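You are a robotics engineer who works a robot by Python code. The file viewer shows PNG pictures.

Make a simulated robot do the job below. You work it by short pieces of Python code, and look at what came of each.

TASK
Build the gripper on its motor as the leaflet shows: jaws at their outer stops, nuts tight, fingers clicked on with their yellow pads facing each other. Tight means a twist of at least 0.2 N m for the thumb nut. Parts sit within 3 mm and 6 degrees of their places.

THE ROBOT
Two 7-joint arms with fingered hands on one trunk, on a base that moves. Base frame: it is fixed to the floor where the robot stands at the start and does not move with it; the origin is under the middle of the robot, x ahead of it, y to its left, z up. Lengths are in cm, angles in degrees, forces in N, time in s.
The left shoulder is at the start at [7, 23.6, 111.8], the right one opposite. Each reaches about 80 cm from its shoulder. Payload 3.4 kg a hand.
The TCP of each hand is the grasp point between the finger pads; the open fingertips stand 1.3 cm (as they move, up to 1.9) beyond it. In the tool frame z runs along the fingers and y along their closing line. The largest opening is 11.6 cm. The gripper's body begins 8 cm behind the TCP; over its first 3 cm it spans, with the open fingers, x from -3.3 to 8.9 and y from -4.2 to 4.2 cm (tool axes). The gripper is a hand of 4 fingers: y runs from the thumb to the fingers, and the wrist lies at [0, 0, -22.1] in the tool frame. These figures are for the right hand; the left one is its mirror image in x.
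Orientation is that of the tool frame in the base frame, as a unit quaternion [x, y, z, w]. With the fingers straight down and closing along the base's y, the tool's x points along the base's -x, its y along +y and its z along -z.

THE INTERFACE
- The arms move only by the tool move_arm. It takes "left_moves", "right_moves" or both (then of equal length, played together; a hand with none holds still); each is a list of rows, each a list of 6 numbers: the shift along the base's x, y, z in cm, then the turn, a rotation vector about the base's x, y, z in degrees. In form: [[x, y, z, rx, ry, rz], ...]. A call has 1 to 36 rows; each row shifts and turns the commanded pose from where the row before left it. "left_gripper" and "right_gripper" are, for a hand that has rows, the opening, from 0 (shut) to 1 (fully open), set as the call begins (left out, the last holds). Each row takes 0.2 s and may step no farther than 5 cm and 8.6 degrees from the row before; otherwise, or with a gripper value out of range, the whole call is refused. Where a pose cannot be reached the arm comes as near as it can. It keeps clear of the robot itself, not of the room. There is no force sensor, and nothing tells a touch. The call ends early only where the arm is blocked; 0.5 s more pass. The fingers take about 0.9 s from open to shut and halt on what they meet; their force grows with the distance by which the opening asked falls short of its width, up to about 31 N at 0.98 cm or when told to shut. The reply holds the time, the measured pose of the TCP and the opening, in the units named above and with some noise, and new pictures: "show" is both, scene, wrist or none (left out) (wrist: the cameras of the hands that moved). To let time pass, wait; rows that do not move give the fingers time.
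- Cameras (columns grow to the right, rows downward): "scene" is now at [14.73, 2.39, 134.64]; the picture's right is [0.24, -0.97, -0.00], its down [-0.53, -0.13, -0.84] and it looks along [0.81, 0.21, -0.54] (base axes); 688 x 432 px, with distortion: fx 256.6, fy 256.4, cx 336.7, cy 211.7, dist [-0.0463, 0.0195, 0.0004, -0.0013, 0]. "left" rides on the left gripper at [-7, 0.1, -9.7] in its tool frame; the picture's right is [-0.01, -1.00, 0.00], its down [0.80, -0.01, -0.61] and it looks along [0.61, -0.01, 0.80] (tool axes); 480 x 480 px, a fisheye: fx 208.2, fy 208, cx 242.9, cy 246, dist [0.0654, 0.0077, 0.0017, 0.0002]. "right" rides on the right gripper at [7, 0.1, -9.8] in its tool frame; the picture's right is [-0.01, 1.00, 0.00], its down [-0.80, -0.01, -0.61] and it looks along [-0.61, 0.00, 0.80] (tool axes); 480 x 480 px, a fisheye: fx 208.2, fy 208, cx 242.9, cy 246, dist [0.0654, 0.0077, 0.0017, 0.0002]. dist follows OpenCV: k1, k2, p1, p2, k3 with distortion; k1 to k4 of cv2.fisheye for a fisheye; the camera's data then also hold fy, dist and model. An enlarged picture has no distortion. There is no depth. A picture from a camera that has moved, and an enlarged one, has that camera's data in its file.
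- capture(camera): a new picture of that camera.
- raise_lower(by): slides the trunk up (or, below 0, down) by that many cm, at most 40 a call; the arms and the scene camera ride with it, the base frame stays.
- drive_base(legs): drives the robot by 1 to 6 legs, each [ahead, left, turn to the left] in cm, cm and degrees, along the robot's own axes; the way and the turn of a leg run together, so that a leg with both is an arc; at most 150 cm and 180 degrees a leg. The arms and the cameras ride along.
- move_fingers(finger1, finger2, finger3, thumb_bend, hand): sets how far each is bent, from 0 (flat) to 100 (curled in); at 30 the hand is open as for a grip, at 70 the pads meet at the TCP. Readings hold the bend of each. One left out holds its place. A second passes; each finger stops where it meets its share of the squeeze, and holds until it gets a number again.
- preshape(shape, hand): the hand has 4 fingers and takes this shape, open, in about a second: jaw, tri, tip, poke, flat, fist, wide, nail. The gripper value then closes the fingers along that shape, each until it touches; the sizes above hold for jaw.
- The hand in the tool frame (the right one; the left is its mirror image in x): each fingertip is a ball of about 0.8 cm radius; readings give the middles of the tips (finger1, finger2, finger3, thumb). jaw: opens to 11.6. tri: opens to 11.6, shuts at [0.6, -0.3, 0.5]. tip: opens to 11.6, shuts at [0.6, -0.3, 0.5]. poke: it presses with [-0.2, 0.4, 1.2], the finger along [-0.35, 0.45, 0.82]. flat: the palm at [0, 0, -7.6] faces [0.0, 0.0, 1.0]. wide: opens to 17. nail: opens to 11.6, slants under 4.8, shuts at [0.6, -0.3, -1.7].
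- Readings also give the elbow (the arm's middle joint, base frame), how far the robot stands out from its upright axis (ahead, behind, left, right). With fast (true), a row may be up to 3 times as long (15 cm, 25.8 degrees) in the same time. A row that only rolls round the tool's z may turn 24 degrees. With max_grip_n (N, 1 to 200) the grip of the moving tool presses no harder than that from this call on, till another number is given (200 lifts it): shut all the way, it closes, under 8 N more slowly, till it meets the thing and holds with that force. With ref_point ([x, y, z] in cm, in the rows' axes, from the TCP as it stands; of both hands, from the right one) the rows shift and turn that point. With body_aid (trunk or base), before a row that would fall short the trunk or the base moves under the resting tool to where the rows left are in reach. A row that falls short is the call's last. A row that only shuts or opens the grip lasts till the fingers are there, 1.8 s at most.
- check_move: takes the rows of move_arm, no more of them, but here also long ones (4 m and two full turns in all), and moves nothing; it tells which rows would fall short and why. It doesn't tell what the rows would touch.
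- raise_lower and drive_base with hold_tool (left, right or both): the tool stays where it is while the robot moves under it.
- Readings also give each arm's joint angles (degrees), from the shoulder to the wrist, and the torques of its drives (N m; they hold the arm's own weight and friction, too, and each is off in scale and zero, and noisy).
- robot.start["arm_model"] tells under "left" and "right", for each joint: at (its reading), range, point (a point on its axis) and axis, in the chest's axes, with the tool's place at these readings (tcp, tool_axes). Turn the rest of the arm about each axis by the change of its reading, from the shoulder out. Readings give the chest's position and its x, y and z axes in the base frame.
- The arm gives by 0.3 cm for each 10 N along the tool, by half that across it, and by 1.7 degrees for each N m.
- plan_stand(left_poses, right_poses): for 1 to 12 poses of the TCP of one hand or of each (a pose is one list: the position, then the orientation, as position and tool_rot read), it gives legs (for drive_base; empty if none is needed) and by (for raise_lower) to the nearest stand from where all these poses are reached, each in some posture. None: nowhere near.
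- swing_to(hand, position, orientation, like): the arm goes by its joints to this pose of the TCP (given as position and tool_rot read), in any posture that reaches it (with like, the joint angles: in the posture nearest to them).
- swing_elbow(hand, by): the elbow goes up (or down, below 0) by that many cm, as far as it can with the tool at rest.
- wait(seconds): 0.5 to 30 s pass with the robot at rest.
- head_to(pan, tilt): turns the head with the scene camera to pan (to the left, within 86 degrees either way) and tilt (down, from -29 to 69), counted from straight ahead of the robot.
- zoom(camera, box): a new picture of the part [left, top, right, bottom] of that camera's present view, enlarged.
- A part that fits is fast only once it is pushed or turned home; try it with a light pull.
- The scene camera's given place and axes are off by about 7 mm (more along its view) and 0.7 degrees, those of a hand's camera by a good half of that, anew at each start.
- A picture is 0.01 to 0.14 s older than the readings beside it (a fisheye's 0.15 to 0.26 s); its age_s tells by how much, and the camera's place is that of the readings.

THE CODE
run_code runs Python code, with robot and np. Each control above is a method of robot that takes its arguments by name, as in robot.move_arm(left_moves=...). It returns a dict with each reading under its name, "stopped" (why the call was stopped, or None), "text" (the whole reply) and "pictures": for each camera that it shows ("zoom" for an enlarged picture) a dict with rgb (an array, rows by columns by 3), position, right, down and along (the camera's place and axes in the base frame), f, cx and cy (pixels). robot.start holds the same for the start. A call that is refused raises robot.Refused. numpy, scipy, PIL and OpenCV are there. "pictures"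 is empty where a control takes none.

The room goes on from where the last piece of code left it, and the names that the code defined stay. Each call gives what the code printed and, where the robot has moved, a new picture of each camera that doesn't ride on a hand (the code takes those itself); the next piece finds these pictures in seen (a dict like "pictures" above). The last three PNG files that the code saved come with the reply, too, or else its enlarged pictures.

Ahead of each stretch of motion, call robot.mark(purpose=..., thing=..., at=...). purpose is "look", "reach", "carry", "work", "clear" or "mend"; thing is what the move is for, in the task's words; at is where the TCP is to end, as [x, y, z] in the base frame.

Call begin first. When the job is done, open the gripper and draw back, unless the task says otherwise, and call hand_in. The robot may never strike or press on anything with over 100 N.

Request:
begin()

```text
The code runs in /workdir/runs/start0.
t: 0.0
left_position: [46.52, 24.34, 97.7]
left_tool_rot: [0.0, 1.0, 0.0, 0.0]
left_gripper_width: 11.59
left_shape: jaw
left_bend: [30.0, 30.0, 30.0, 30.0]
left_fingertips: [[-1.91, 6.59, 0.44], [1.95, 6.6, 0.52], [1.86, -6.62, 0.48], [-1.86, -6.57, 0.52]]
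left_joint angles: [71.2, 50.3, -52.0, 104.3, 83.3, -115.2, 138.5]
left_joint torques: [11.92, 1.5, 6.18, 0.5, -0.02, -0.01, -0.04]
left_elbow: [25.58, 43.02, 107.48]
right_position: [50.68, -19.53, 99.76]
right_tool_rot: [0.0, 1.0, 0.0, 0.0]
right_gripper_width: 11.58
right_shape: jaw
right_bend: [30.0, 30.0, 30.0, 30.0]
right_fingertips: [[1.87, 6.54, 0.52], [-1.93, 6.61, 0.51], [-1.97, -6.61, 0.49], [1.89, -6.68, 0.49]]
right_joint angles: [80.6, 38.1, -58.7, 90.9, 82.1, -115.3, -41.1]
right_joint torques: [11.72, 0.33, 5.58, 1.28, 0.04, -0.03, 0.14]
right_elbow: [30.13, -38.67, 109.53]
trunk travel left (down, up): [-62.5, 31.5]
robot x, y, heading: [0.24, 0.21, -0.2]
stands out: [56.0, 26.3, 50.9, 46.2]
chest position: [0.26, 0.01, 111.88]
chest axes: [[1.0, 0.0, -0.0031], [0.0, 1.0, -0.0002], [0.0031, 0.0002, 1.0]]
head pan, tilt: [14.2, 32.7]
at 0 s; pictures: scene
```

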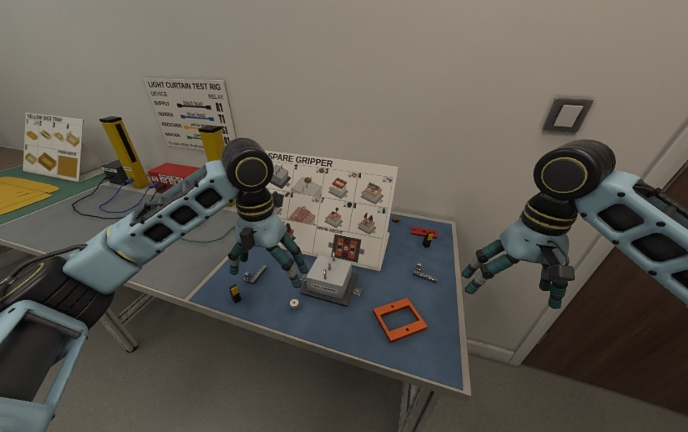

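```python
from PIL import Image
import os
print(os.getcwd())
print(robot.start.keys())
print(robot.start['arm_model'])
def save(p,name):
    Image.fromarray(p['rgb']).save(name)
r=robot.zoom(camera='scene',box=[255,145,405,275]); p=r['pictures']['zoom']; save(p,'z1.png'); print({k:v for k,v in p.items() if k!='rgb'},p['rgb'].shape)
r=robot.zoom(camera='scene',box=[210,210,460,360]); p=r['pictures']['zoom']; save(p,'z2.png')
```

```text
/workdir/runs/start0
dict_keys(['stopped', 'text', 't', 'left_position', 'left_tool_rot', 'left_gripper_width', 'left_shape', 'left_bend', 'left_fingertips', 'left_joint angles', 'left_joint torques', 'left_elbow', 'right_position', 'right_tool_rot', 'right_gripper_width', 'right_shape', 'right_bend', 'right_fingertips', 'right_joint angles', 'right_joint torques', 'right_elbow', 'trunk travel left (down, up)', 'robot x, y, heading', 'stands out', 'chest position', 'chest axes', 'head pan, tilt', 'pictures', 'arm_model'])
{'left': {'at': [71.2, 50.27, -51.95, 104.34, 83.32, -115.22, 138.54], 'range': [[-66.0, 170.0], [-23.0, 147.0], [-147.0, 147.0], [2.0, 144.0], [-164.0, 164.0], [-115.0, 115.0], [-172.0, 172.0]], 'point': [[6.66, 16.89, 0.03], [6.66, 23.58, 0.03], [11.63, 29.89, -1.64], [25.44, 43.17, -4.42], [33.46, 38.36, -0.55], [45.77, 24.37, 8.3], [45.8, 24.37, 2.8]], 'axis': [[0.0, -1.0, -0.0002], [0.3194, -0.0002, 0.9476], [-0.6058, -0.7691, 0.204], [0.1976, -0.3938, -0.8977], [-0.5966, 0.6783, -0.4288], [-0.7496, -0.6619, -0.0042], [-0.0051, -0.0005, 1.0]], 'slides': [False, False, False, False, False, False, False], 'tcp': [45.89, 24.38, -13.84], 'tool_axes': [[-1.0, 0.0002, -0.0051], [0.0002, 1.0, 0.0005], [0.0051, 0.0005, -1.0]]}, 'right': {'at': [80.6, 38.09, -58.72, 90.86, 82.07, -115.28, -41.11], 'range': [[-66.0, 170.0], [-23.0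, 147.0], [-147.0, 147.0], [2.0, 144.0], [-164.0, 164.0], [-115.0, 115.0], [-172.0, 172.0]], 'point': [[6.66, -16.94, 0.03], [6.66, -23.63, 0.02], [13.03, -28.7, -1.01], [29.64, -38.58, -2.2], [37.64, -33.7, 1.63], [49.86, -19.63, 10.5], [49.89, -19.63, 5.0]], 'axis': [[0.0, -1.0, -0.0002], [-0.1604, 0.0002, -0.9871], [0.7768, -0.6169, -0.1264], [-0.1791, -0.4088, 0.8949], [0.592, 0.6817, 0.4299], [0.7535, -0.6574, 0.0046], [0.0056, -0.0006, -1.0]], 'slides': [False, False, False, False, False, False, False], 'tcp': [49.98, -19.64, -11.64], 'tool_axes': [[-1.0, -0.0001, -0.0056], [-0.0001, 1.0, -0.0006], [0.0056, -0.0006, -1.0]]}}
{'position': array([ 14.73,   2.39, 134.64]), 'right': array([ 2.450e-01, -9.695e-01, -5.000e-04]), 'down': array([-0.5265, -0.1326, -0.8398]), 'along': array([ 0.8141,  0.206 , -0.543 ]), 'f': 849.0, 'cx': 366.1, 'cy': 222.3, 'age_s': 0.088} (433, 688, 3)
at 0 s; pictures: z1.png, z2.png
```

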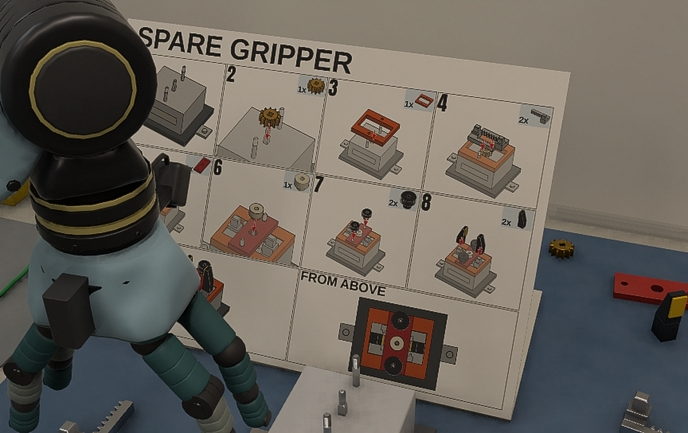

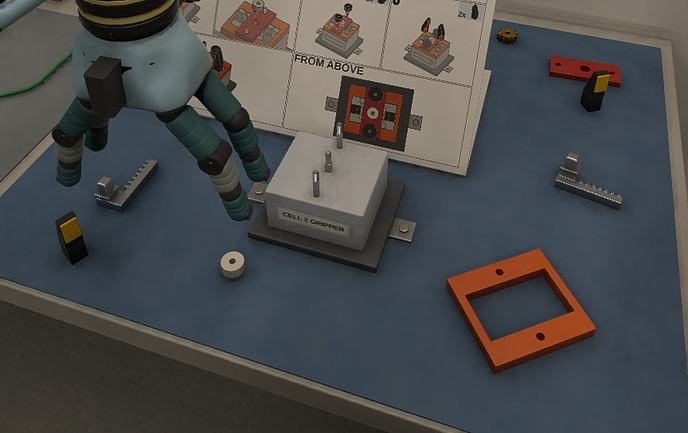

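```python
r=robot.zoom(camera='scene',box=[290,160,350,200]); p=r['pictures']['zoom']; save(p,'z1.png')
r=robot.zoom(camera='scene',box=[340,168,400,208]); p=r['pictures']['zoom']; save(p,'z2.png')
r=robot.zoom(camera='scene',box=[280,195,350,235]); p=r['pictures']['zoom']; save(p,'z3.png')
```

```text
at 0 s; pictures: z1.png, z2.png, z3.png
```

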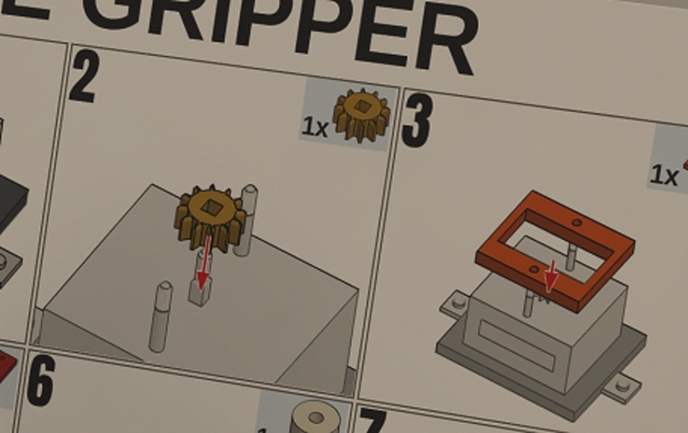

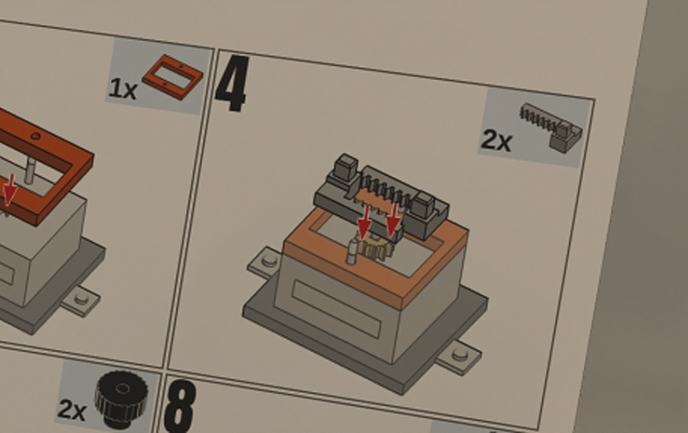

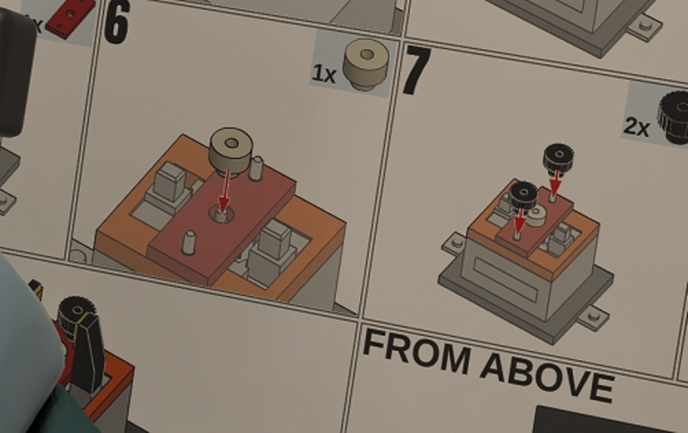

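```python
r=robot.zoom(camera='scene',box=[315,200,390,270]); p=r['pictures']['zoom']; save(p,'z1.png')
pl=robot.capture(camera='left')['pictures']['left']; save(pl,'l.png')
pr=robot.capture(camera='right')['pictures']['right']; save(pr,'r.png')
print({k:v for k,v in pl.items() if k!='rgb'})
print({k:v for k,v in pr.items() if k!='rgb'})
```

```text
{'position': array([ 53.41,  24.51, 107.3 ]), 'right': array([ 8.3e-03, -1.0e+00, -1.0e-04]), 'down': array([-0.7935, -0.0066,  0.6085]), 'along': array([-0.6086, -0.005 , -0.7935]), 'f': 208.2, 'cx': 242.9, 'cy': 246.0, 'fy': 208.0, 'dist': array([0.0654, 0.0077, 0.0017, 0.0002]), 'model': 'fisheye', 'age_s': 0.238}
{'position': array([ 43.49, -19.65, 109.49]), 'right': array([8.2e-03, 1.0e+00, 9.0e-04]), 'down': array([ 0.7951, -0.0071,  0.6064]), 'along': array([ 0.6064, -0.0043, -0.7952]), 'f': 208.2, 'cx': 242.9, 'cy': 246.0, 'fy': 208.0, 'dist': array([0.0654, 0.0077, 0.0017, 0.0002]), 'model': 'fisheye', 'age_s': 0.21}
at 0 s; pictures: z1.png, l.png, r.png
```

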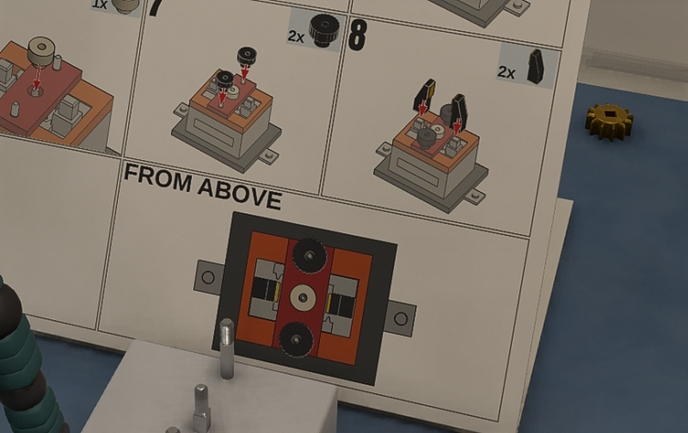

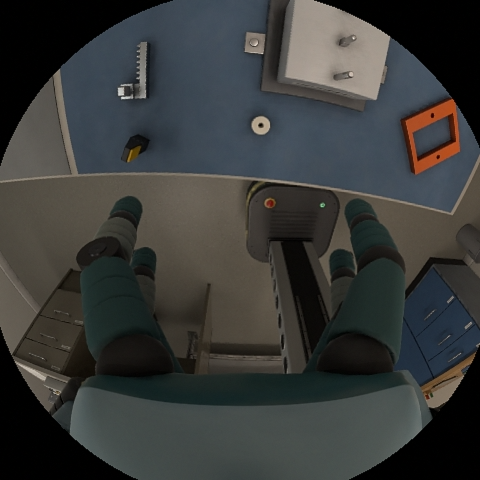

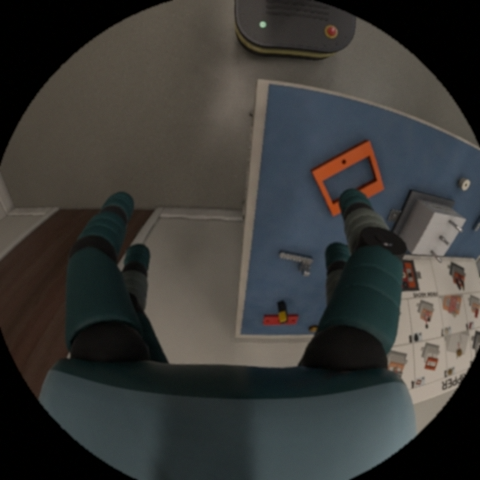

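```python
import cv2
from scipy.spatial.transform import Rotation as Rot
np.set_printoptions(precision=3,suppress=True,linewidth=160)
def camR(p): return np.array([p['right'],p['down'],p['along']]).T
def KD(p):
    K=np.array([[p['f'],0,p['cx']],[0,p.get('fy',p['f']),p['cy']],[0,0,1.]])
    return K,p.get('dist',None)
def ray(p,u,v):
    K,D=KD(p)
    pt=np.array([[[u,v]]],float)
    if D is None: x=np.array([(u-K[0,2])/K[0,0],(v-K[1,2])/K[1,1]])
    elif p.get('model')=='fisheye':
        xd=np.array([(u-K[0,2])/K[0,0],(v-K[1,2])/K[1,1]]); td=np.linalg.norm(xd); t=td
        for i in range(30):
            t2=t*t; t=td/(1+D[0]*t2+D[1]*t2**2+D[2]*t2**3+D[3]*t2**4)
        d=np.array([*(xd/max(td,1e-9)*np.sin(t)),np.cos(t)])
        d=camR(p)@d; return np.array(p['position']),d/np.linalg.norm(d)
    else: x=cv2.undistortPoints(pt,K,np.array(D))[0,0]
    d=camR(p)@np.array([x[0],x[1],1.]); return np.array(p['position']),d/np.linalg.norm(d)
def proj(p,X):
    X=np.atleast_2d(np.array(X,float)); K,D=KD(p)
    c=(X-np.array(p['position']))@camR(p)
    if D is None: uv=c[:,:2]/c[:,2:]*[K[0,0],K[1,1]]+K[:2,2]
    elif p.get('model')=='fisheye':
        r=np.linalg.norm(c[:,:2],axis=1); t=np.arctan2(r,c[:,2]); t2=t*t
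        td=t*(1+D[0]*t2+D[1]*t2**2+D[2]*t2**3+D[3]*t2**4)
        uv=c[:,:2]/np.maximum(r,1e-9)[:,None]*td[:,None]*[K[0,0],K[1,1]]+K[:2,2]
    else: uv=cv2.projectPoints(c,np.zeros(3),np.zeros(3),K,np.array(D))[0][:,0]
    return uv
def onz(p,u,v,z):
    o,d=ray(p,u,v); return o+d*(z-o[2])/d[2]
def tri(*obs):
    A=np.zeros((3,3));b=np.zeros(3);L=[]
    for p,u,v in obs:
        o,d=ray(p,u,v); M=np.eye(3)-np.outer(d,d); A+=M;b+=M@o;L.append((M,o))
    X=np.linalg.solve(A,b); return X,[round(float(np.linalg.norm(M@(X-o))),2) for M,o in L]
def zoom(cam,box,name=None):
    p=robot.zoom(camera=cam,box=[int(b) for b in box])['pictures']['zoom']
    if name: save(p,name)
    return p
def cap(cam,name=None):
    p=robot.capture(camera=cam)['pictures'][cam]
    if name: save(p,name)
    return p
ps=cap('scene')
print('bush',tri((ps,294.5,303),(pl,261,125),(pr,465,184)))
zs1=zoom('scene',[295,245,375,310],'z1.png')
zl1=zoom('left',[230,0,400,150],'z2.png')
zs2=zoom('scene',[380,205,460,290],'z3.png')
for z in (zs1,zl1,zs2): print({k:v for k,v in z.items() if k!='rgb'},z['rgb'].shape)
```

```text
bush (array([51.051, 22.359, 81.591]), [0.38, 0.21, 0.56])
{'position': array([ 14.73,   2.39, 134.64]), 'right': array([ 0.245, -0.97 , -0.001]), 'down': array([-0.526, -0.133, -0.84 ]), 'along': array([ 0.814,  0.206, -0.543]), 'f': 1691.5, 'cx': 354.6, 'cy': -220.0, 'age_s': 0.088} (433, 688, 3)
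{'position': array([ 53.41,  24.51, 107.3 ]), 'right': array([ 0.008, -1.   , -0.   ]), 'down': array([-0.793, -0.007,  0.609]), 'along': array([-0.609, -0.005, -0.793]), 'f': 213.9, 'cx': 21.0, 'cy': 458.6, 'age_s': 0.238} (480, 480, 3)
{'position': array([ 14.73,   2.39, 134.64]), 'right': array([ 0.245, -0.97 , -0.001]), 'down': array([-0.526, -0.133, -0.84 ]), 'along': array([ 0.814,  0.206, -0.543]), 'f': 1288.7, 'cx': -79.6, 'cy': 34.0, 'age_s': 0.088} (433, 688, 3)
at 0 s; pictures: z1.png, z2.png, z3.png
```

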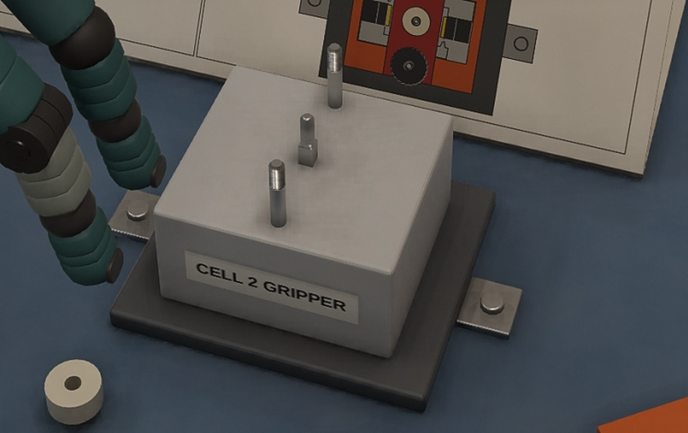

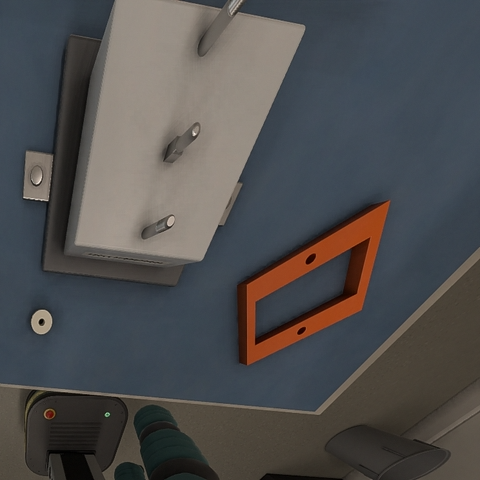

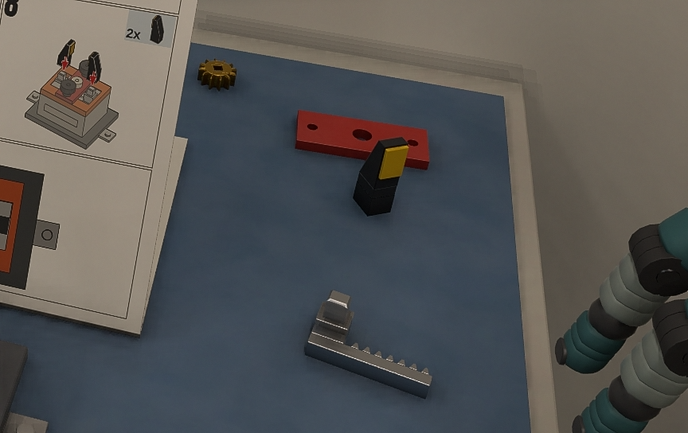

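```python
z=zoom('scene',[185,190,305,315],'z1.png')
z=zoom('left',[60,0,240,180],'z2.png')
z=zoom('right',[230,130,480,380],'z3.png')
for nm,(u,v) in dict(pinion=(396,219),cover=(424,231),finger=(428,243),rack=(424,274),frame=(399,319),bush=(294,304),finger2=(236,298),rack2=(255,276),motor=(331,270),t1=(470,395),t2=(456,222),t3=(189,299),t4=(233,215), l1=(378,270),l2=(391,220)).items():
    print(nm,onz(ps,u,v,80.5))
```

```text
pinion [96.443  0.233 80.5  ]
cover [91.305 -9.755 80.5  ]
finger [ 84.856 -10.835  80.5  ]
rack [70.343 -9.128 80.5  ]
frame [54.016 -2.926 80.5  ]
bush [51.958 22.85  80.5  ]
finger2 [49.911 38.008 80.5  ]
rack2 [57.978 37.034 80.5  ]
motor [65.506 16.937 80.5  ]
t1 [ 40.831 -16.724  80.5  ]
t2 [ 99.887 -21.545  80.5  ]
t3 [46.517 49.601 80.5  ]
t4 [83.944 60.897 80.5  ]
l1 [68.784  3.791 80.5  ]
l2 [95.323  2.005 80.5  ]
at 0 s; pictures: z1.png, z2.png, z3.png
```

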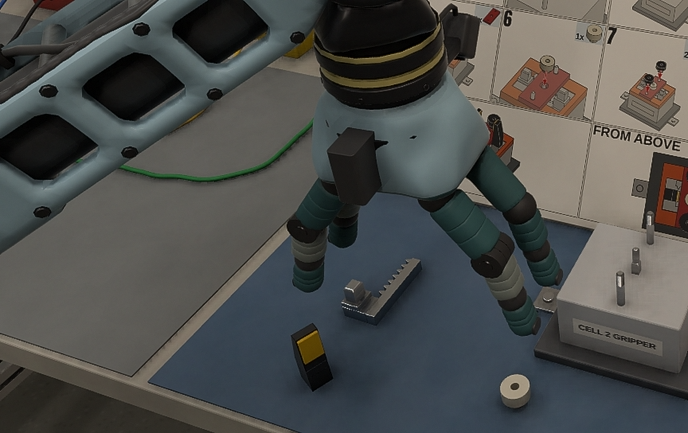

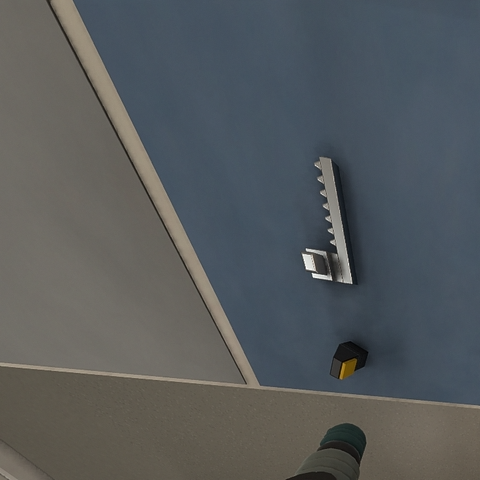

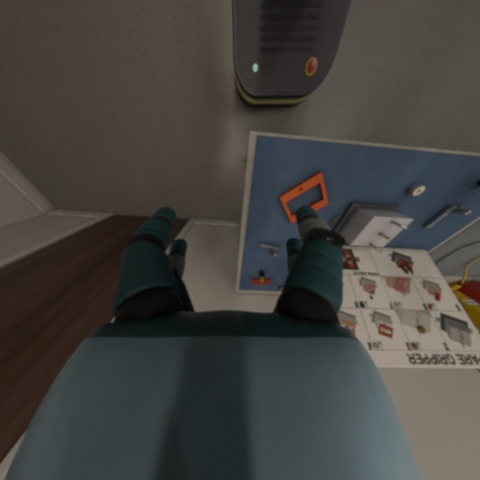

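```python
print('btn',tri((pl,271,203),(pr,331,32)))
print('led',tri((pl,322,205),(pr,262,24)))
print('table corner',tri((pl,452,213),(pr,258,80),(ps,470,395)))
print('base front',onz(pr,295,57,10),onz(pr,295,57,20))
print('stud near',tri((zs1,277,162),(zl1,170,221)),tri((zs1,279,223),(zl1,146,234)))
print('shaft',tri((zs1,307,117),(zl1,196,129)),tri((zs1,308,162),(zl1,169,155)))
print('stud far base',tri((zs1,335,104),(zl1,204,50)))
print('corner',tri((zs1,155,210),(zl1,76,246)),tri((zs1,394,275),(zl1,201,259)),tri((zs1,453,116),(zl1,305,26)))
down=[0,1,0,0]
for P in ([96,0,82],[91,-10,82],[61,15,88],[70,-9,82]):
    print(P,robot.plan_stand(right_poses=[P+down])['text'])
print(robot.plan_stand(right_poses=[[96,0,82]+down,[61,15,88]+down])['text'])
```

```text
btn (array([13.476, 11.844, 24.235]), [0.19, 0.19])
led (array([ 12.551, -12.687,  22.426]), [0.17, 0.17])
table corner (array([ 40.651, -17.292,  79.701]), [0.21, 0.73, 0.62])
base front [21.253  2.15  10.   ] [23.488 -0.041 20.   ]
stud near (array([56.842, 16.024, 89.456]), [0.07, 0.07]) (array([56.781, 15.981, 86.383]), [0.03, 0.03])
shaft (array([60.091, 15.77 , 88.732]), [0.03, 0.03]) (array([60.066, 15.779, 86.34 ]), [0.05, 0.05])
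stud far base (array([63.131, 15.5  , 86.616]), [0.06, 0.06])
corner (array([56.15 , 20.67 , 86.495]), [0.05, 0.05]) (array([55.632, 11.337, 86.077]), [0.08, 0.08]) (array([63.9  , 10.797, 86.338]), [0.06, 0.06])
[96, 0, 82] legs: [[45.0, 22.5, 0.0]]
by: 0.0
[91, -10, 82] legs: [[45.0, 22.5, 0.0]]
by: 0.0
[61, 15, 88] legs: [[15.0, 15.0, 0.0]]
by: 0.0
[70, -9, 82] legs: [[22.5, 7.5, 0.0]]
by: 0.0
legs: [[30.0, 15.0, 0.0], [0.0, 0.0, 30.0]]
by: 10.0
at 0 s; pictures: scene
```

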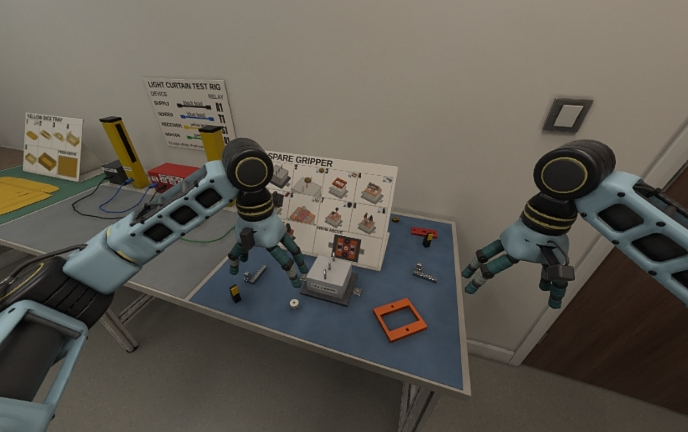

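```python
robot.mark(purpose="look",thing="table legs and floor before driving nearer",at=[50.7,-19.5,99.8])
r=robot.head_to(pan=14,tilt=58); p2=r['pictures']['scene']; print(r['text'])
z=zoom('scene',[100,60,600,375],'z1.png')
```

```text
t: 1.3
left_position: [46.54, 24.34, 97.74]
left_tool_rot: [0.0, 1.0, 0.0, 0.0]
left_gripper_width: 11.59
left_shape: jaw
left_bend: [30.0, 30.0, 30.0, 30.0]
left_fingertips: [[-1.91, 6.59, 0.44], [1.95, 6.6, 0.52], [1.86, -6.62, 0.48], [-1.86, -6.57, 0.52]]
left_joint angles: [71.3, 50.2, -52.0, 104.2, 83.4, -115.3, 138.5]
left_joint torques: [11.79, 1.61, 6.37, 0.76, 0.0, -0.02, -0.04]
left_elbow: [25.58, 43.02, 107.48]
right_position: [50.7, -19.53, 99.81]
right_tool_rot: [0.0, 1.0, 0.0, -0.001]
right_gripper_width: 11.58
right_shape: jaw
right_bend: [30.0, 30.0, 30.0, 30.0]
right_fingertips: [[1.87, 6.54, 0.52], [-1.93, 6.61, 0.51], [-1.97, -6.61, 0.49], [1.89, -6.68, 0.49]]
right_joint angles: [80.7, 38.0, -58.7, 90.7, 82.1, -115.4, -41.2]
right_joint torques: [11.82, 0.83, 5.63, 1.19, 0.09, -0.06, 0.13]
right_elbow: [30.16, -38.71, 109.75]
trunk travel left (down, up): [-62.5, 31.5]
robot x, y, heading: [0.24, 0.21, -0.2]
stands out: [56.1, 26.3, 50.8, 46.2]
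chest position: [0.26, 0.01, 111.88]
chest axes: [[1.0, 0.0, -0.0031], [0.0, 1.0, -0.0002], [0.0031, 0.0002, 1.0]]
head pan, tilt: [13.9, 58.1]
at 1 s; pictures: scene, z1.png
```

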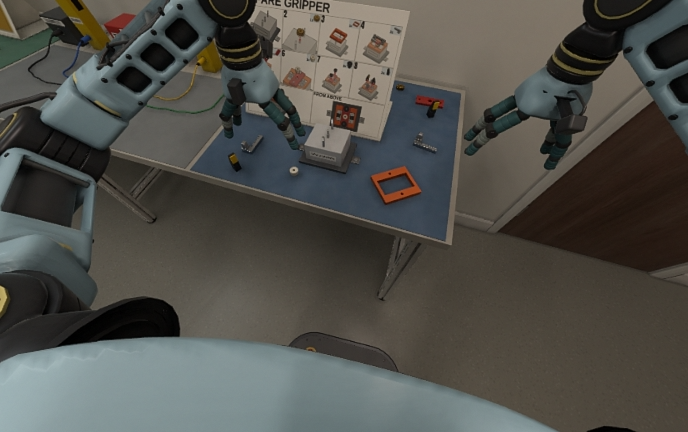

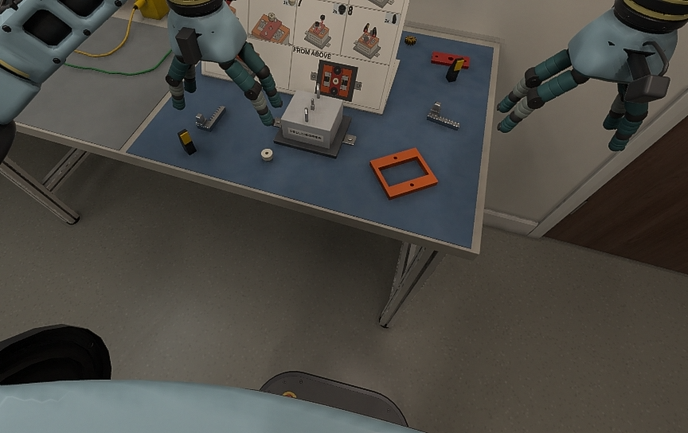

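```python
print({k:v for k,v in p2.items() if k!='rgb'})
print('right foot',onz(p2,381,299,0),'left foot',onz(p2,153,221,0))
print('wall base',onz(p2,475,227,0),onz(p2,650,272,0))
print('base front',onz(p2,310,333,22),onz(p2,385,352,22))
print('leaflet br',onz(ps,380,271,80), 'top right',tri((ps,397,167),(pr,470,398)))
print('leaflet 2nd',onz(ps,389,232,80))
print(tri((ps,470,395),(p2,452,245)))
for q in [(189,299),(470,395),(456,222)]: print(onz(ps,*q,79.8))
print('column', onz(pl,268,240,24),onz(pl,310,240,24))
o,d=ray(ps,397,167); print([o+d*t for t in (60,65,70,75)])
z=zoom('left',[220,150,400,400],'z1.png')
```

```text
{'position': array([ 12.5 ,   1.8 , 130.84]), 'right': array([ 0.241, -0.971, -0.001]), 'down': array([-0.825, -0.205, -0.526]), 'along': array([ 0.511,  0.127, -0.85 ]), 'f': 256.6, 'cx': 336.7, 'cy': 211.7, 'fy': 256.4, 'dist': array([-0.046,  0.019,  0.   , -0.001,  0.   ]), 'model': 'radial', 'age_s': 0.074}
right foot [ 46.737 -12.378   0.   ] left foot [ 58.401 126.134   0.   ]
wall base [100.368 -59.847   0.   ] [  94.743 -150.953    0.   ]
base front [21.525 14.763 22.   ] [ 21.929 -14.578  22.   ]
leaflet br [69.025  3.194 80.   ] top right (array([ 64.266,   3.148, 111.886]), [2.35, 2.35])
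leaflet 2nd [88.425  2.147 80.   ]
(array([ 42.709, -18.198,  76.585]), [0.09, 0.09])
[46.928 50.211 79.8  ]
[ 41.169 -16.971  79.8  ]
[100.988 -21.854  79.8  ]
column [-6.627 11.584 24.   ] [ -6.356 -10.017  24.   ]
[array([ 70.231,   2.404, 111.845]), array([ 74.856,   2.405, 109.946]), array([ 79.482,   2.406, 108.046]), array([ 84.107,   2.407, 106.147])]
at 1 s; pictures: z1.png
```

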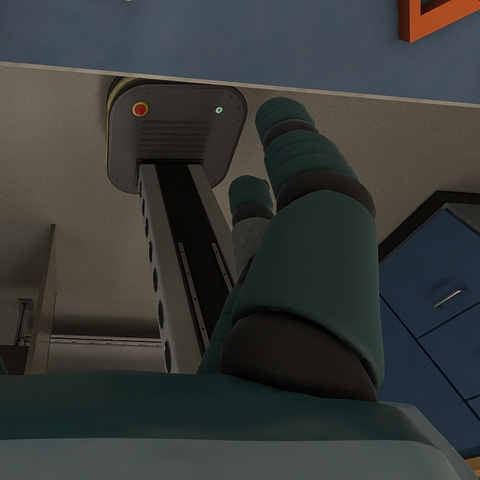

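```python
for nm,pp,q in [('post1',ps,(138,187)),('post2',p2,(210,68)),('post1b',p2,(97,46)),('redbox',ps,(165,190)),('leaflet bl',p2,(243,113))]:
    print(nm,onz(pp,*q,80))
o,d=ray(ps,110,120);print([o+d*t for t in (90,100,110)])
o,d=ray(ps,210,128);print([o+d*t for t in (70,80,90)])
for mv in ([-16,16,0,0,0,0],[-18,18,0,0,0,45],[-20,14,0,0,0,0],[-14,20,2,0,0,60]):
    print(mv,robot.check_move(left_moves=[mv])['text'])
```

```text
post1 [ 94.654 119.294  80.   ]
post2 [92.248 69.601 80.   ]
post1b [ 96.536 122.749  80.   ]
redbox [ 95.253 104.157  80.   ]
leaflet bl [71.051 46.32  80.   ]
[array([ 65.343,  75.263, 119.543]), array([ 70.967,  83.359, 117.866]), array([ 76.59 ,  91.456, 116.188])]
[array([ 66.716,  46.487, 118.739]), array([ 74.143,  52.787, 116.467]), array([ 81.569,  59.087, 114.196])]
[-16, 16, 0, 0, 0, 0] every row is in reach
left fingertips at the last pose, as now bent (base frame): [[32.3, 47.0, 97.2], [28.5, 47.0, 97.2], [28.5, 33.8, 97.2], [32.3, 33.8, 97.2]]
[-18, 18, 0, 0, 0, 45] every row is in reach
left fingertips at the last pose, as now bent (base frame): [[25.0, 48.4, 97.2], [22.4, 45.7, 97.2], [31.7, 36.4, 97.2], [34.4, 39.1, 97.2]]
[-20, 14, 0, 0, 0, 0] every row is in reach
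left fingertips at the last pose, as now bent (base frame): [[28.3, 45.0, 97.2], [24.5, 45.0, 97.2], [24.5, 31.8, 97.2], [28.3, 31.8, 97.2]]
[-14, 20, 2, 0, 0, 60] every row is in reach
left fingertips at the last pose, as now bent (base frame): [[27.6, 49.3, 99.2], [25.7, 46.1, 99.2], [37.1, 39.5, 99.2], [39.0, 42.7, 99.2]]
at 1 s; pictures: scene
```

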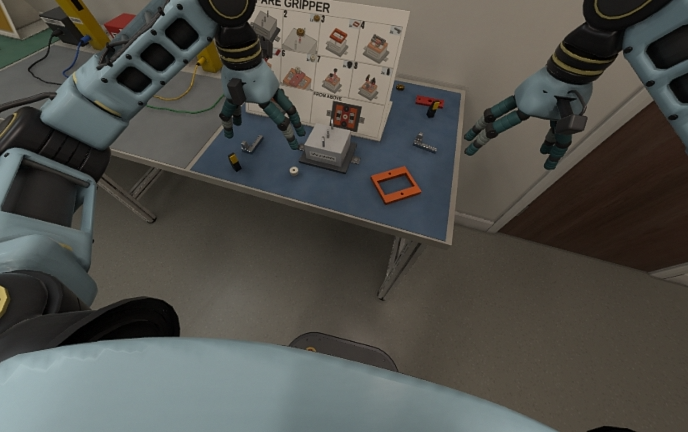

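```python
import json,pickle,time
last={}
def upd(r):
    global last
    last=r; return r
def pose(h,r=None):
    r=r or last
    return np.array(r[h+'_position'],float),Rot.from_quat(r[h+'_tool_rot'])
def Rz(a): return Rot.from_euler('z',a,degrees=True)
R0=Rot.from_quat([0,1,0,0])
def yawR(a): return Rz(a)*R0
def yaw_of(R):
    x=R.apply([-1,0,0]); return np.degrees(np.arctan2(x[1],x[0]))
def rows_line(d,rv,vmax=4.0,wmax=7.5,nmin=2):
    d=np.array(d,float);rv=np.array(rv,float)
    for n in range(nmin,37):
        w=np.minimum(np.minimum(np.arange(1,n+1),np.arange(n,0,-1))/2.5,1.0); w=w/w.sum()
        if np.linalg.norm(d)*w.max()<=vmax and np.linalg.norm(rv)*w.max()<=wmax: break
    return [list(np.r_[d*k,rv*k]) for k in w]
def brief(r,h=None):
    out=[f"t={r['t']} stopped={r['stopped']}"]
    for hh in ([h] if h else ['left','right']):
        P,R=pose(hh,r)
        out.append(f"{hh}: P={P} yaw={yaw_of(R):.1f} zaxis={R.apply([0,0,1])} w={r[hh+'_gripper_width']} q={r[hh+'_joint angles']} elbow={r[hh+'_elbow']}")
        out.append(f"   tips={r[hh+'_fingertips']} bend={r[hh+'_bend']} tq={r[hh+'_joint torques']}")
    out.append(f"base={r['robot x, y, heading']} chest={r['chest position']}")
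    print('\n'.join(out))
upd(r)
robot.mark(purpose="clear",thing="left hand to its waiting place, clear of the leaflet",at=[28,42,98])
P,R=pose('left')
r=upd(robot.move_arm(left_moves=rows_line(np.array([28,42,98])-P,[0,0,0])))
brief(r,'left')
p3=cap('scene')
z=zoom('scene',[215,0,335,125],'z1.png')
```

```text
t=4.5 stopped=None
left: P=[27.94 42.21 98.05] yaw=0.0 zaxis=[ 0.  0. -1.] w=11.59 q=[67.3, 116.6, -54.3, 131.5, 107.5, -94.5, 108.7] elbow=[-1.52, 48.83, 117.05]
   tips=[[-1.91, 6.59, 0.44], [1.95, 6.6, 0.52], [1.86, -6.62, 0.48], [-1.86, -6.57, 0.52]] bend=[30.0, 30.0, 30.0, 30.0] tq=[2.55, 3.9, 5.55, -1.5, 0.08, 0.02, -0.08]
base=[0.24, 0.21, -0.2] chest=[0.15, 0.1, 111.58]
at 5 s; pictures: scene, z1.png
```

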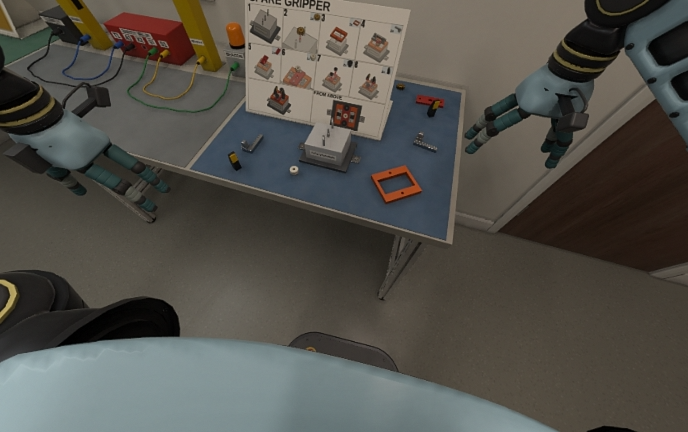

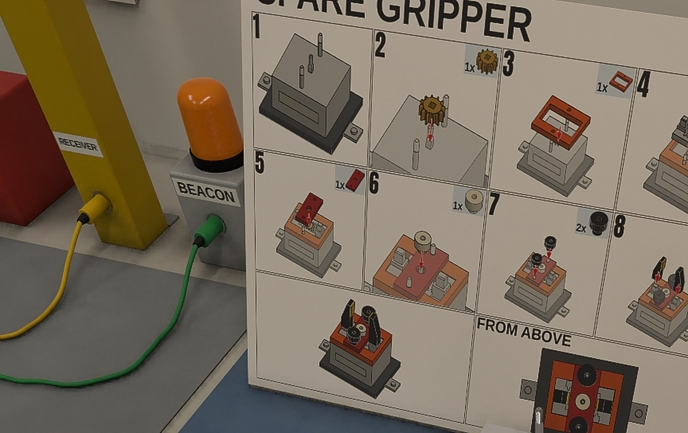

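```python
z=zoom('scene',[255,78,305,118],'z1.png')
z=zoom('scene',[320,95,370,137],'z2.png')
z=zoom('right',[250,280,350,380],'z3.png')
```

```text
at 5 s; pictures: z1.png, z2.png, z3.png
```

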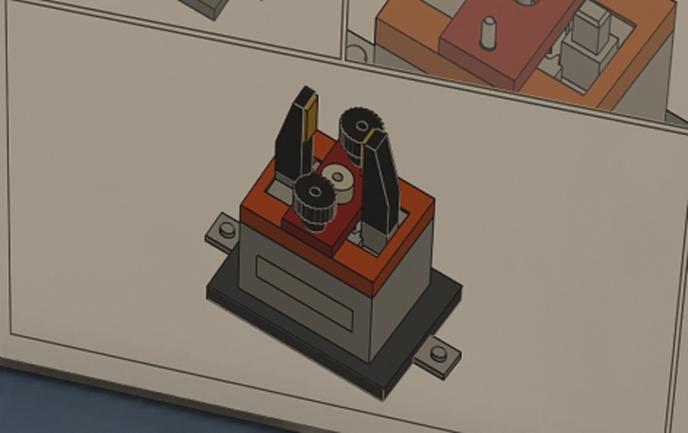

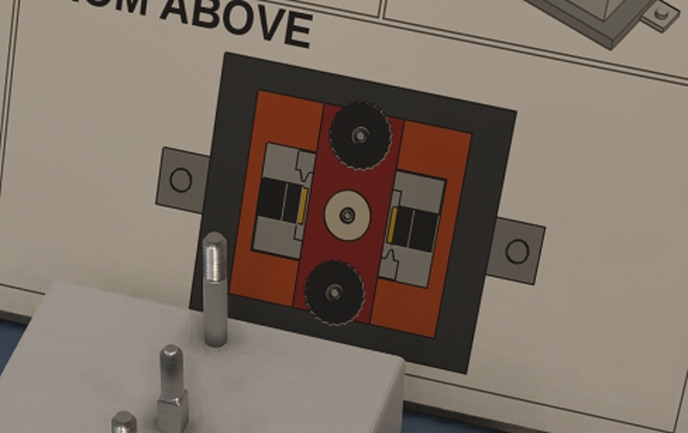

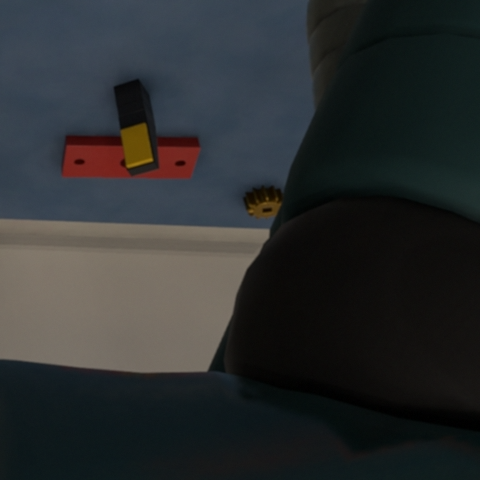

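```python
zm=zoom('scene',[298,118,362,172],'z1.png')
zr=zoom('scene',[228,128,272,172],'z2.png')
zp=zoom('scene',[390,78,450,120],'z3.png')
for z in (zm,zr,zp): print({k:v for k,v in z.items() if k!='rgb'})
```

```text
{'position': array([ 12.35,   1.86, 130.56]), 'right': array([ 0.241, -0.971,  0.   ]), 'down': array([-0.825, -0.205, -0.527]), 'along': array([ 0.511,  0.127, -0.85 ]), 'f': 2034.0, 'cx': 397.0, 'cy': 748.7, 'age_s': 0.084}
{'position': array([ 12.35,   1.86, 130.56]), 'right': array([ 0.241, -0.971,  0.   ]), 'down': array([-0.825, -0.205, -0.527]), 'along': array([ 0.511,  0.127, -0.85 ]), 'f': 2478.8, 'cx': 1187.6, 'cy': 818.5, 'age_s': 0.084}
{'position': array([ 12.35,   1.86, 130.56]), 'right': array([ 0.241, -0.971,  0.   ]), 'down': array([-0.825, -0.205, -0.527]), 'along': array([ 0.511,  0.127, -0.85 ]), 'f': 2526.0, 'cx': -490.3, 'cy': 1344.0, 'age_s': 0.084}
at 5 s; pictures: z1.png, z2.png, z3.png
```

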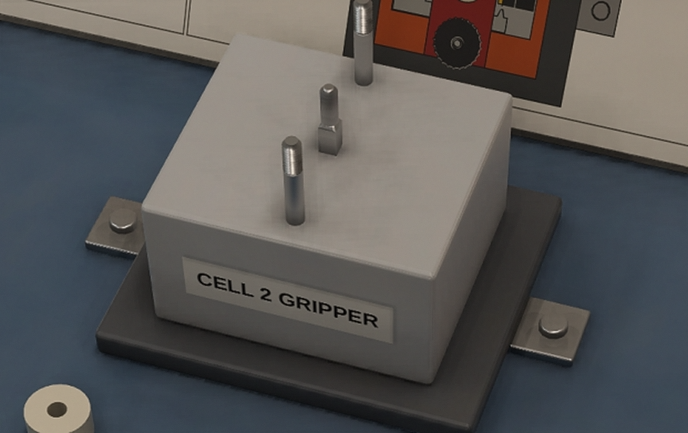

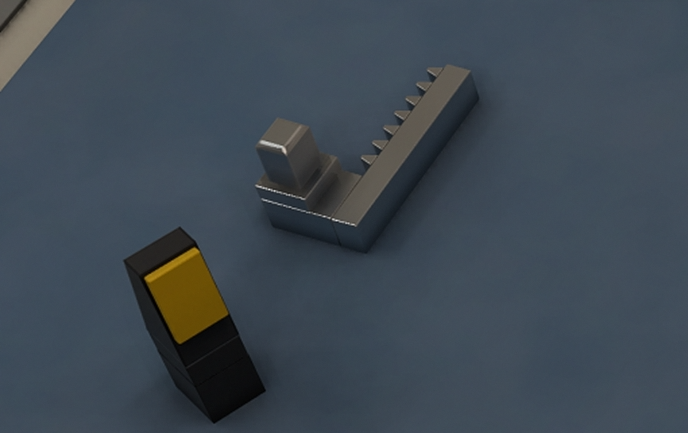

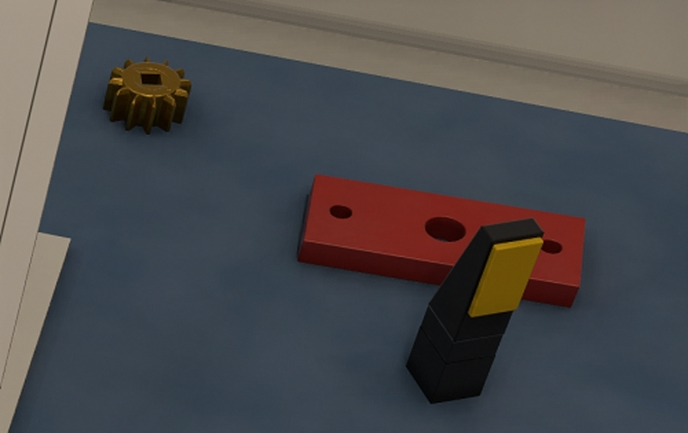

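```python
def ang(a,b): d=np.array(b)-np.array(a); return round(float(np.degrees(np.arctan2(d[1],d[0]))),1), round(float(np.linalg.norm(d)),2)
def height(p,base_xy,u,v):
    o,d=ray(p,u,v); t=np.dot(np.array(base_xy[:2])-o[:2],d[:2])/np.dot(d[:2],d[:2]); return (o+d*t)
ZT=79.9
c=[onz(zm,*q,86.3) for q in [(142,205),(436,278),(512,96),(236,33)]]
print(np.array(c),[ang(c[i],c[(i+1)%4]) for i in range(4)],np.mean(c,0))
s=[onz(zm,*q,86.3) for q in [(295,218),(364,80),(330,149)]]; print(np.array(s),ang(s[0],s[1]))
print('stud h',height(zm,s[0],291,141),'shaft h',height(zm,s[2],329,88),height(zm,s[2],330,124))
print('plate',height(zm,onz(zm,99,352,ZT),96,335))
# rack B
b=[onz(zr,*q,ZT) for q in [(273,226),(366,251),(479,98)]]; print(np.array(b),ang(b[0],b[1]),ang(b[1],b[2]))
print('rack h',height(zr,b[1],356,225),height(zr,b[2],471,70))
f=[onz(zr,*q,ZT) for q in [(175,384),(214,421),(266,390)]]; print('fingerB',np.array(f),ang(f[0],f[1]),ang(f[1],f[2]))
f=[onz(zp,*q,ZT) for q in [(406,366),(431,403),(480,396)]]; print('fingerA',np.array(f),ang(f[0],f[1]),ang(f[1],f[2]))
cv=[onz(zp,*q,ZT) for q in [(299,261),(572,306)]]; print('cover',np.array(cv),ang(*cv)); h=height(zp,cv[0],303,240);print(h)
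cv=[onz(zp,*q,h[2]) for q in [(303,240),(578,285),(585,218),(316,175)]]; print(np.array(cv),[ang(cv[i],cv[(i+1)%4]) for i in range(4)],np.mean(cv,0))
print('holes',[onz(zp,*q,h[2]) for q in [(341,212),(445,229),(551,247)]])
print('pinion',onz(zp,151,79,81.1),onz(zp,107,80,81.1),onz(zp,192,82,81.1))
sq=[onz(zp,*q,81.1) for q in [(141,84),(161,84),(161,74),(141,74)]]; print(np.array(sq),[ang(sq[i],sq[(i+1)%4]) for i in range(4)])
sq=[onz(zm,*q,86.3) for q in [(319,151),(336,155),(342,146)]]; print(np.array(sq),ang(sq[0],sq[1]),ang(sq[1],sq[2]))
z=zoom('scene',[322,122,340,140],'z1.png')
z=zoom('scene',[392,80,410,96],'z2.png')
z=zoom('scene',[365,158,430,210],'z3.png')
```

```text
[[56.154 20.79  86.3  ]
 [55.336 11.323 86.3  ]
 [63.698 10.813 86.3  ]
 [64.48  20.227 86.3  ]] [(-94.9, 9.5), (-3.5, 8.38), (85.3, 9.45), (176.1, 8.35)] [59.917 15.788 86.3  ]
[[56.747 16.084 86.3  ]
 [63.289 15.592 86.3  ]
 [59.937 15.829 86.3  ]] (-4.3, 6.56)
stud h [56.75  16.074 89.311] shaft h [59.947 15.795 88.679] [59.945 15.803 87.293]
plate [55.545 22.808 80.709]
[[55.711 39.215 79.9  ]
 [55.446 36.271 79.9  ]
 [61.959 35.581 79.9  ]] (-95.1, 2.96) (-6.0, 6.55)
rack h [55.448 36.268 80.896] [61.971 35.564 80.942]
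fingerB [[49.636 39.25  79.9  ]
 [48.689 37.653 79.9  ]
 [50.031 36.776 79.9  ]] (-120.7, 1.86) (-33.2, 1.6)
fingerA [[ 84.239  -8.981  79.9  ]
 [ 82.638  -9.831  79.9  ]
 [ 83.337 -11.276  79.9  ]] (-152.0, 1.81) (-64.2, 1.61)
cover [[ 88.717  -5.331  79.9  ]
 [ 88.497 -13.909  79.9  ]] (-91.5, 8.58)
[88.723 -5.264 80.636]
[[ 88.723  -5.264  80.636]
 [ 88.503 -13.836  80.636]
 [ 92.065 -13.97   80.636]
 [ 92.284  -5.4    80.636]] [(-91.5, 8.57), (-2.1, 3.56), (88.5, 8.57), (177.8, 3.56)] [90.394 -9.617 80.636]
holes [array([90.49 , -6.334, 80.636]), array([90.396, -9.631, 80.636]), array([ 90.266, -12.954,  80.636])]
pinion [95.562  0.431 81.1  ] [95.15   1.851 81.1  ] [95.721 -0.916 81.1  ]
[[95.196  0.723 81.1  ]
 [95.357  0.076 81.1  ]
 [95.93   0.138 81.1  ]
 [95.768  0.788 81.1  ]] [(-76.0, 0.67), (6.2, 0.58), (104.0, 0.67), (-173.6, 0.58)]
[[59.767 16.14  86.3  ]
 [59.722 15.578 86.3  ]
 [60.159 15.499 86.3  ]] (-94.6, 0.56) (-10.2, 0.44)
at 5 s; pictures: z1.png, z2.png, z3.png
```

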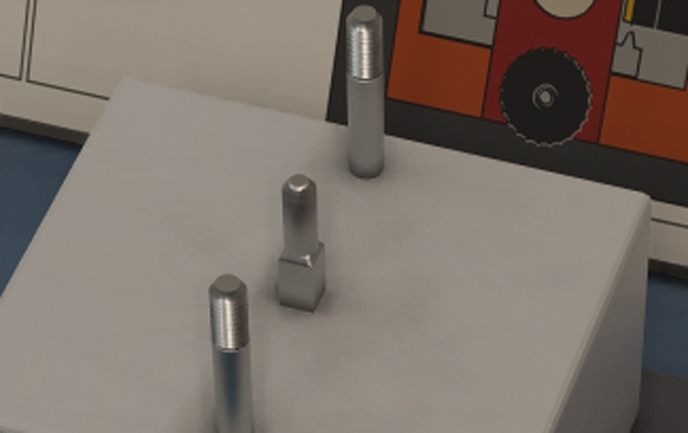

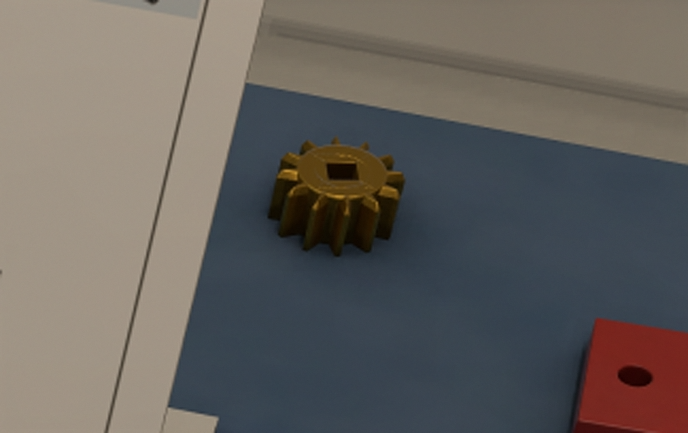

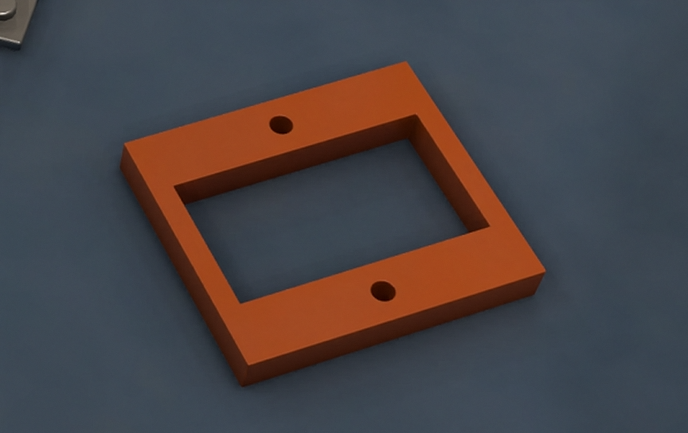

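```python
z=zoom('scene',[270,220,450,380])
def overlay(p,lines=(),pts=(),name=None,scale=1,col=(0,255,0)):
    im=p['rgb'].copy()
    if scale!=1: im=cv2.resize(im,None,fx=scale,fy=scale,interpolation=cv2.INTER_CUBIC)
    f=lambda X:((proj(p,X)+0.5)*scale-0.5)
    for L in lines:
        uv=f(L); cv2.polylines(im,[np.round(uv*16).astype(np.int32)],False,col,1,cv2.LINE_AA,4)
    for X in pts:
        uv=f(X)[0]; cv2.drawMarker(im,(int(round(uv[0])),int(round(uv[1]))),(255,0,255),cv2.MARKER_CROSS,9,1)
    if name: Image.fromarray(im).save(name)
    return im
overlay(z,[[[46.7,-12.4,0],[46.7,-12.4,76]],[[46.7,-12.4,0],[90,-16,0]],[[0,-22,22],[23,-22,22],[23,22,22],[0,22,22]]],name='z1.png')
print([onz(pl,*q,20) for q in [(247,215),(340,215)]],[onz(pr,*q,20) for q in [(234,15),(356,20)]])
```

```text
[array([ 5.114, 22.159, 20.   ]), array([  6.54 , -24.741,  20.   ])] [array([  8.029, -22.452,  20.   ]), array([ 4.804, 23.414, 20.   ])]
at 5 s; pictures: z1.png
```

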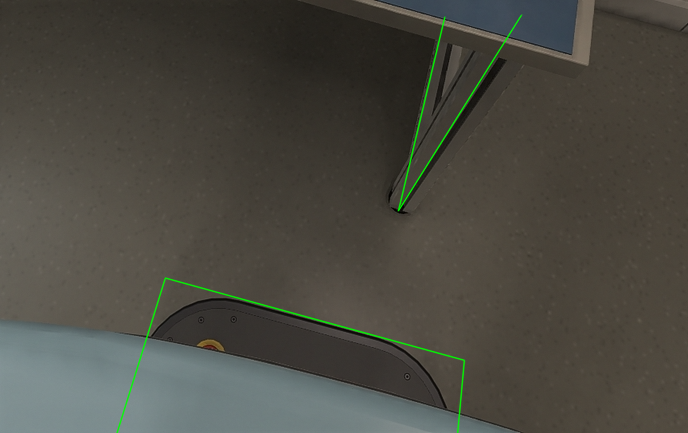

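```python
pl2=cap('left')
im=overlay(pl2,[[[x,y,z] for x,y in [(-6.5,11),(16,11),(16,-11),(-6.5,-11),(-6.5,11)]] for z in (80,90,100)],name='z1.png',scale=2)
print({k:v for k,v in pl2.items() if k!='rgb'})
```

```text
{'position': array([ 34.96,  42.01, 107.76]), 'right': array([ 0.008, -1.   ,  0.   ]), 'down': array([-0.794, -0.006,  0.608]), 'along': array([-0.608, -0.005, -0.794]), 'f': 208.2, 'cx': 242.9, 'cy': 246.0, 'fy': 208.0, 'dist': array([0.065, 0.008, 0.002, 0.   ]), 'model': 'fisheye', 'age_s': 0.234}
at 5 s; pictures: z1.png
```

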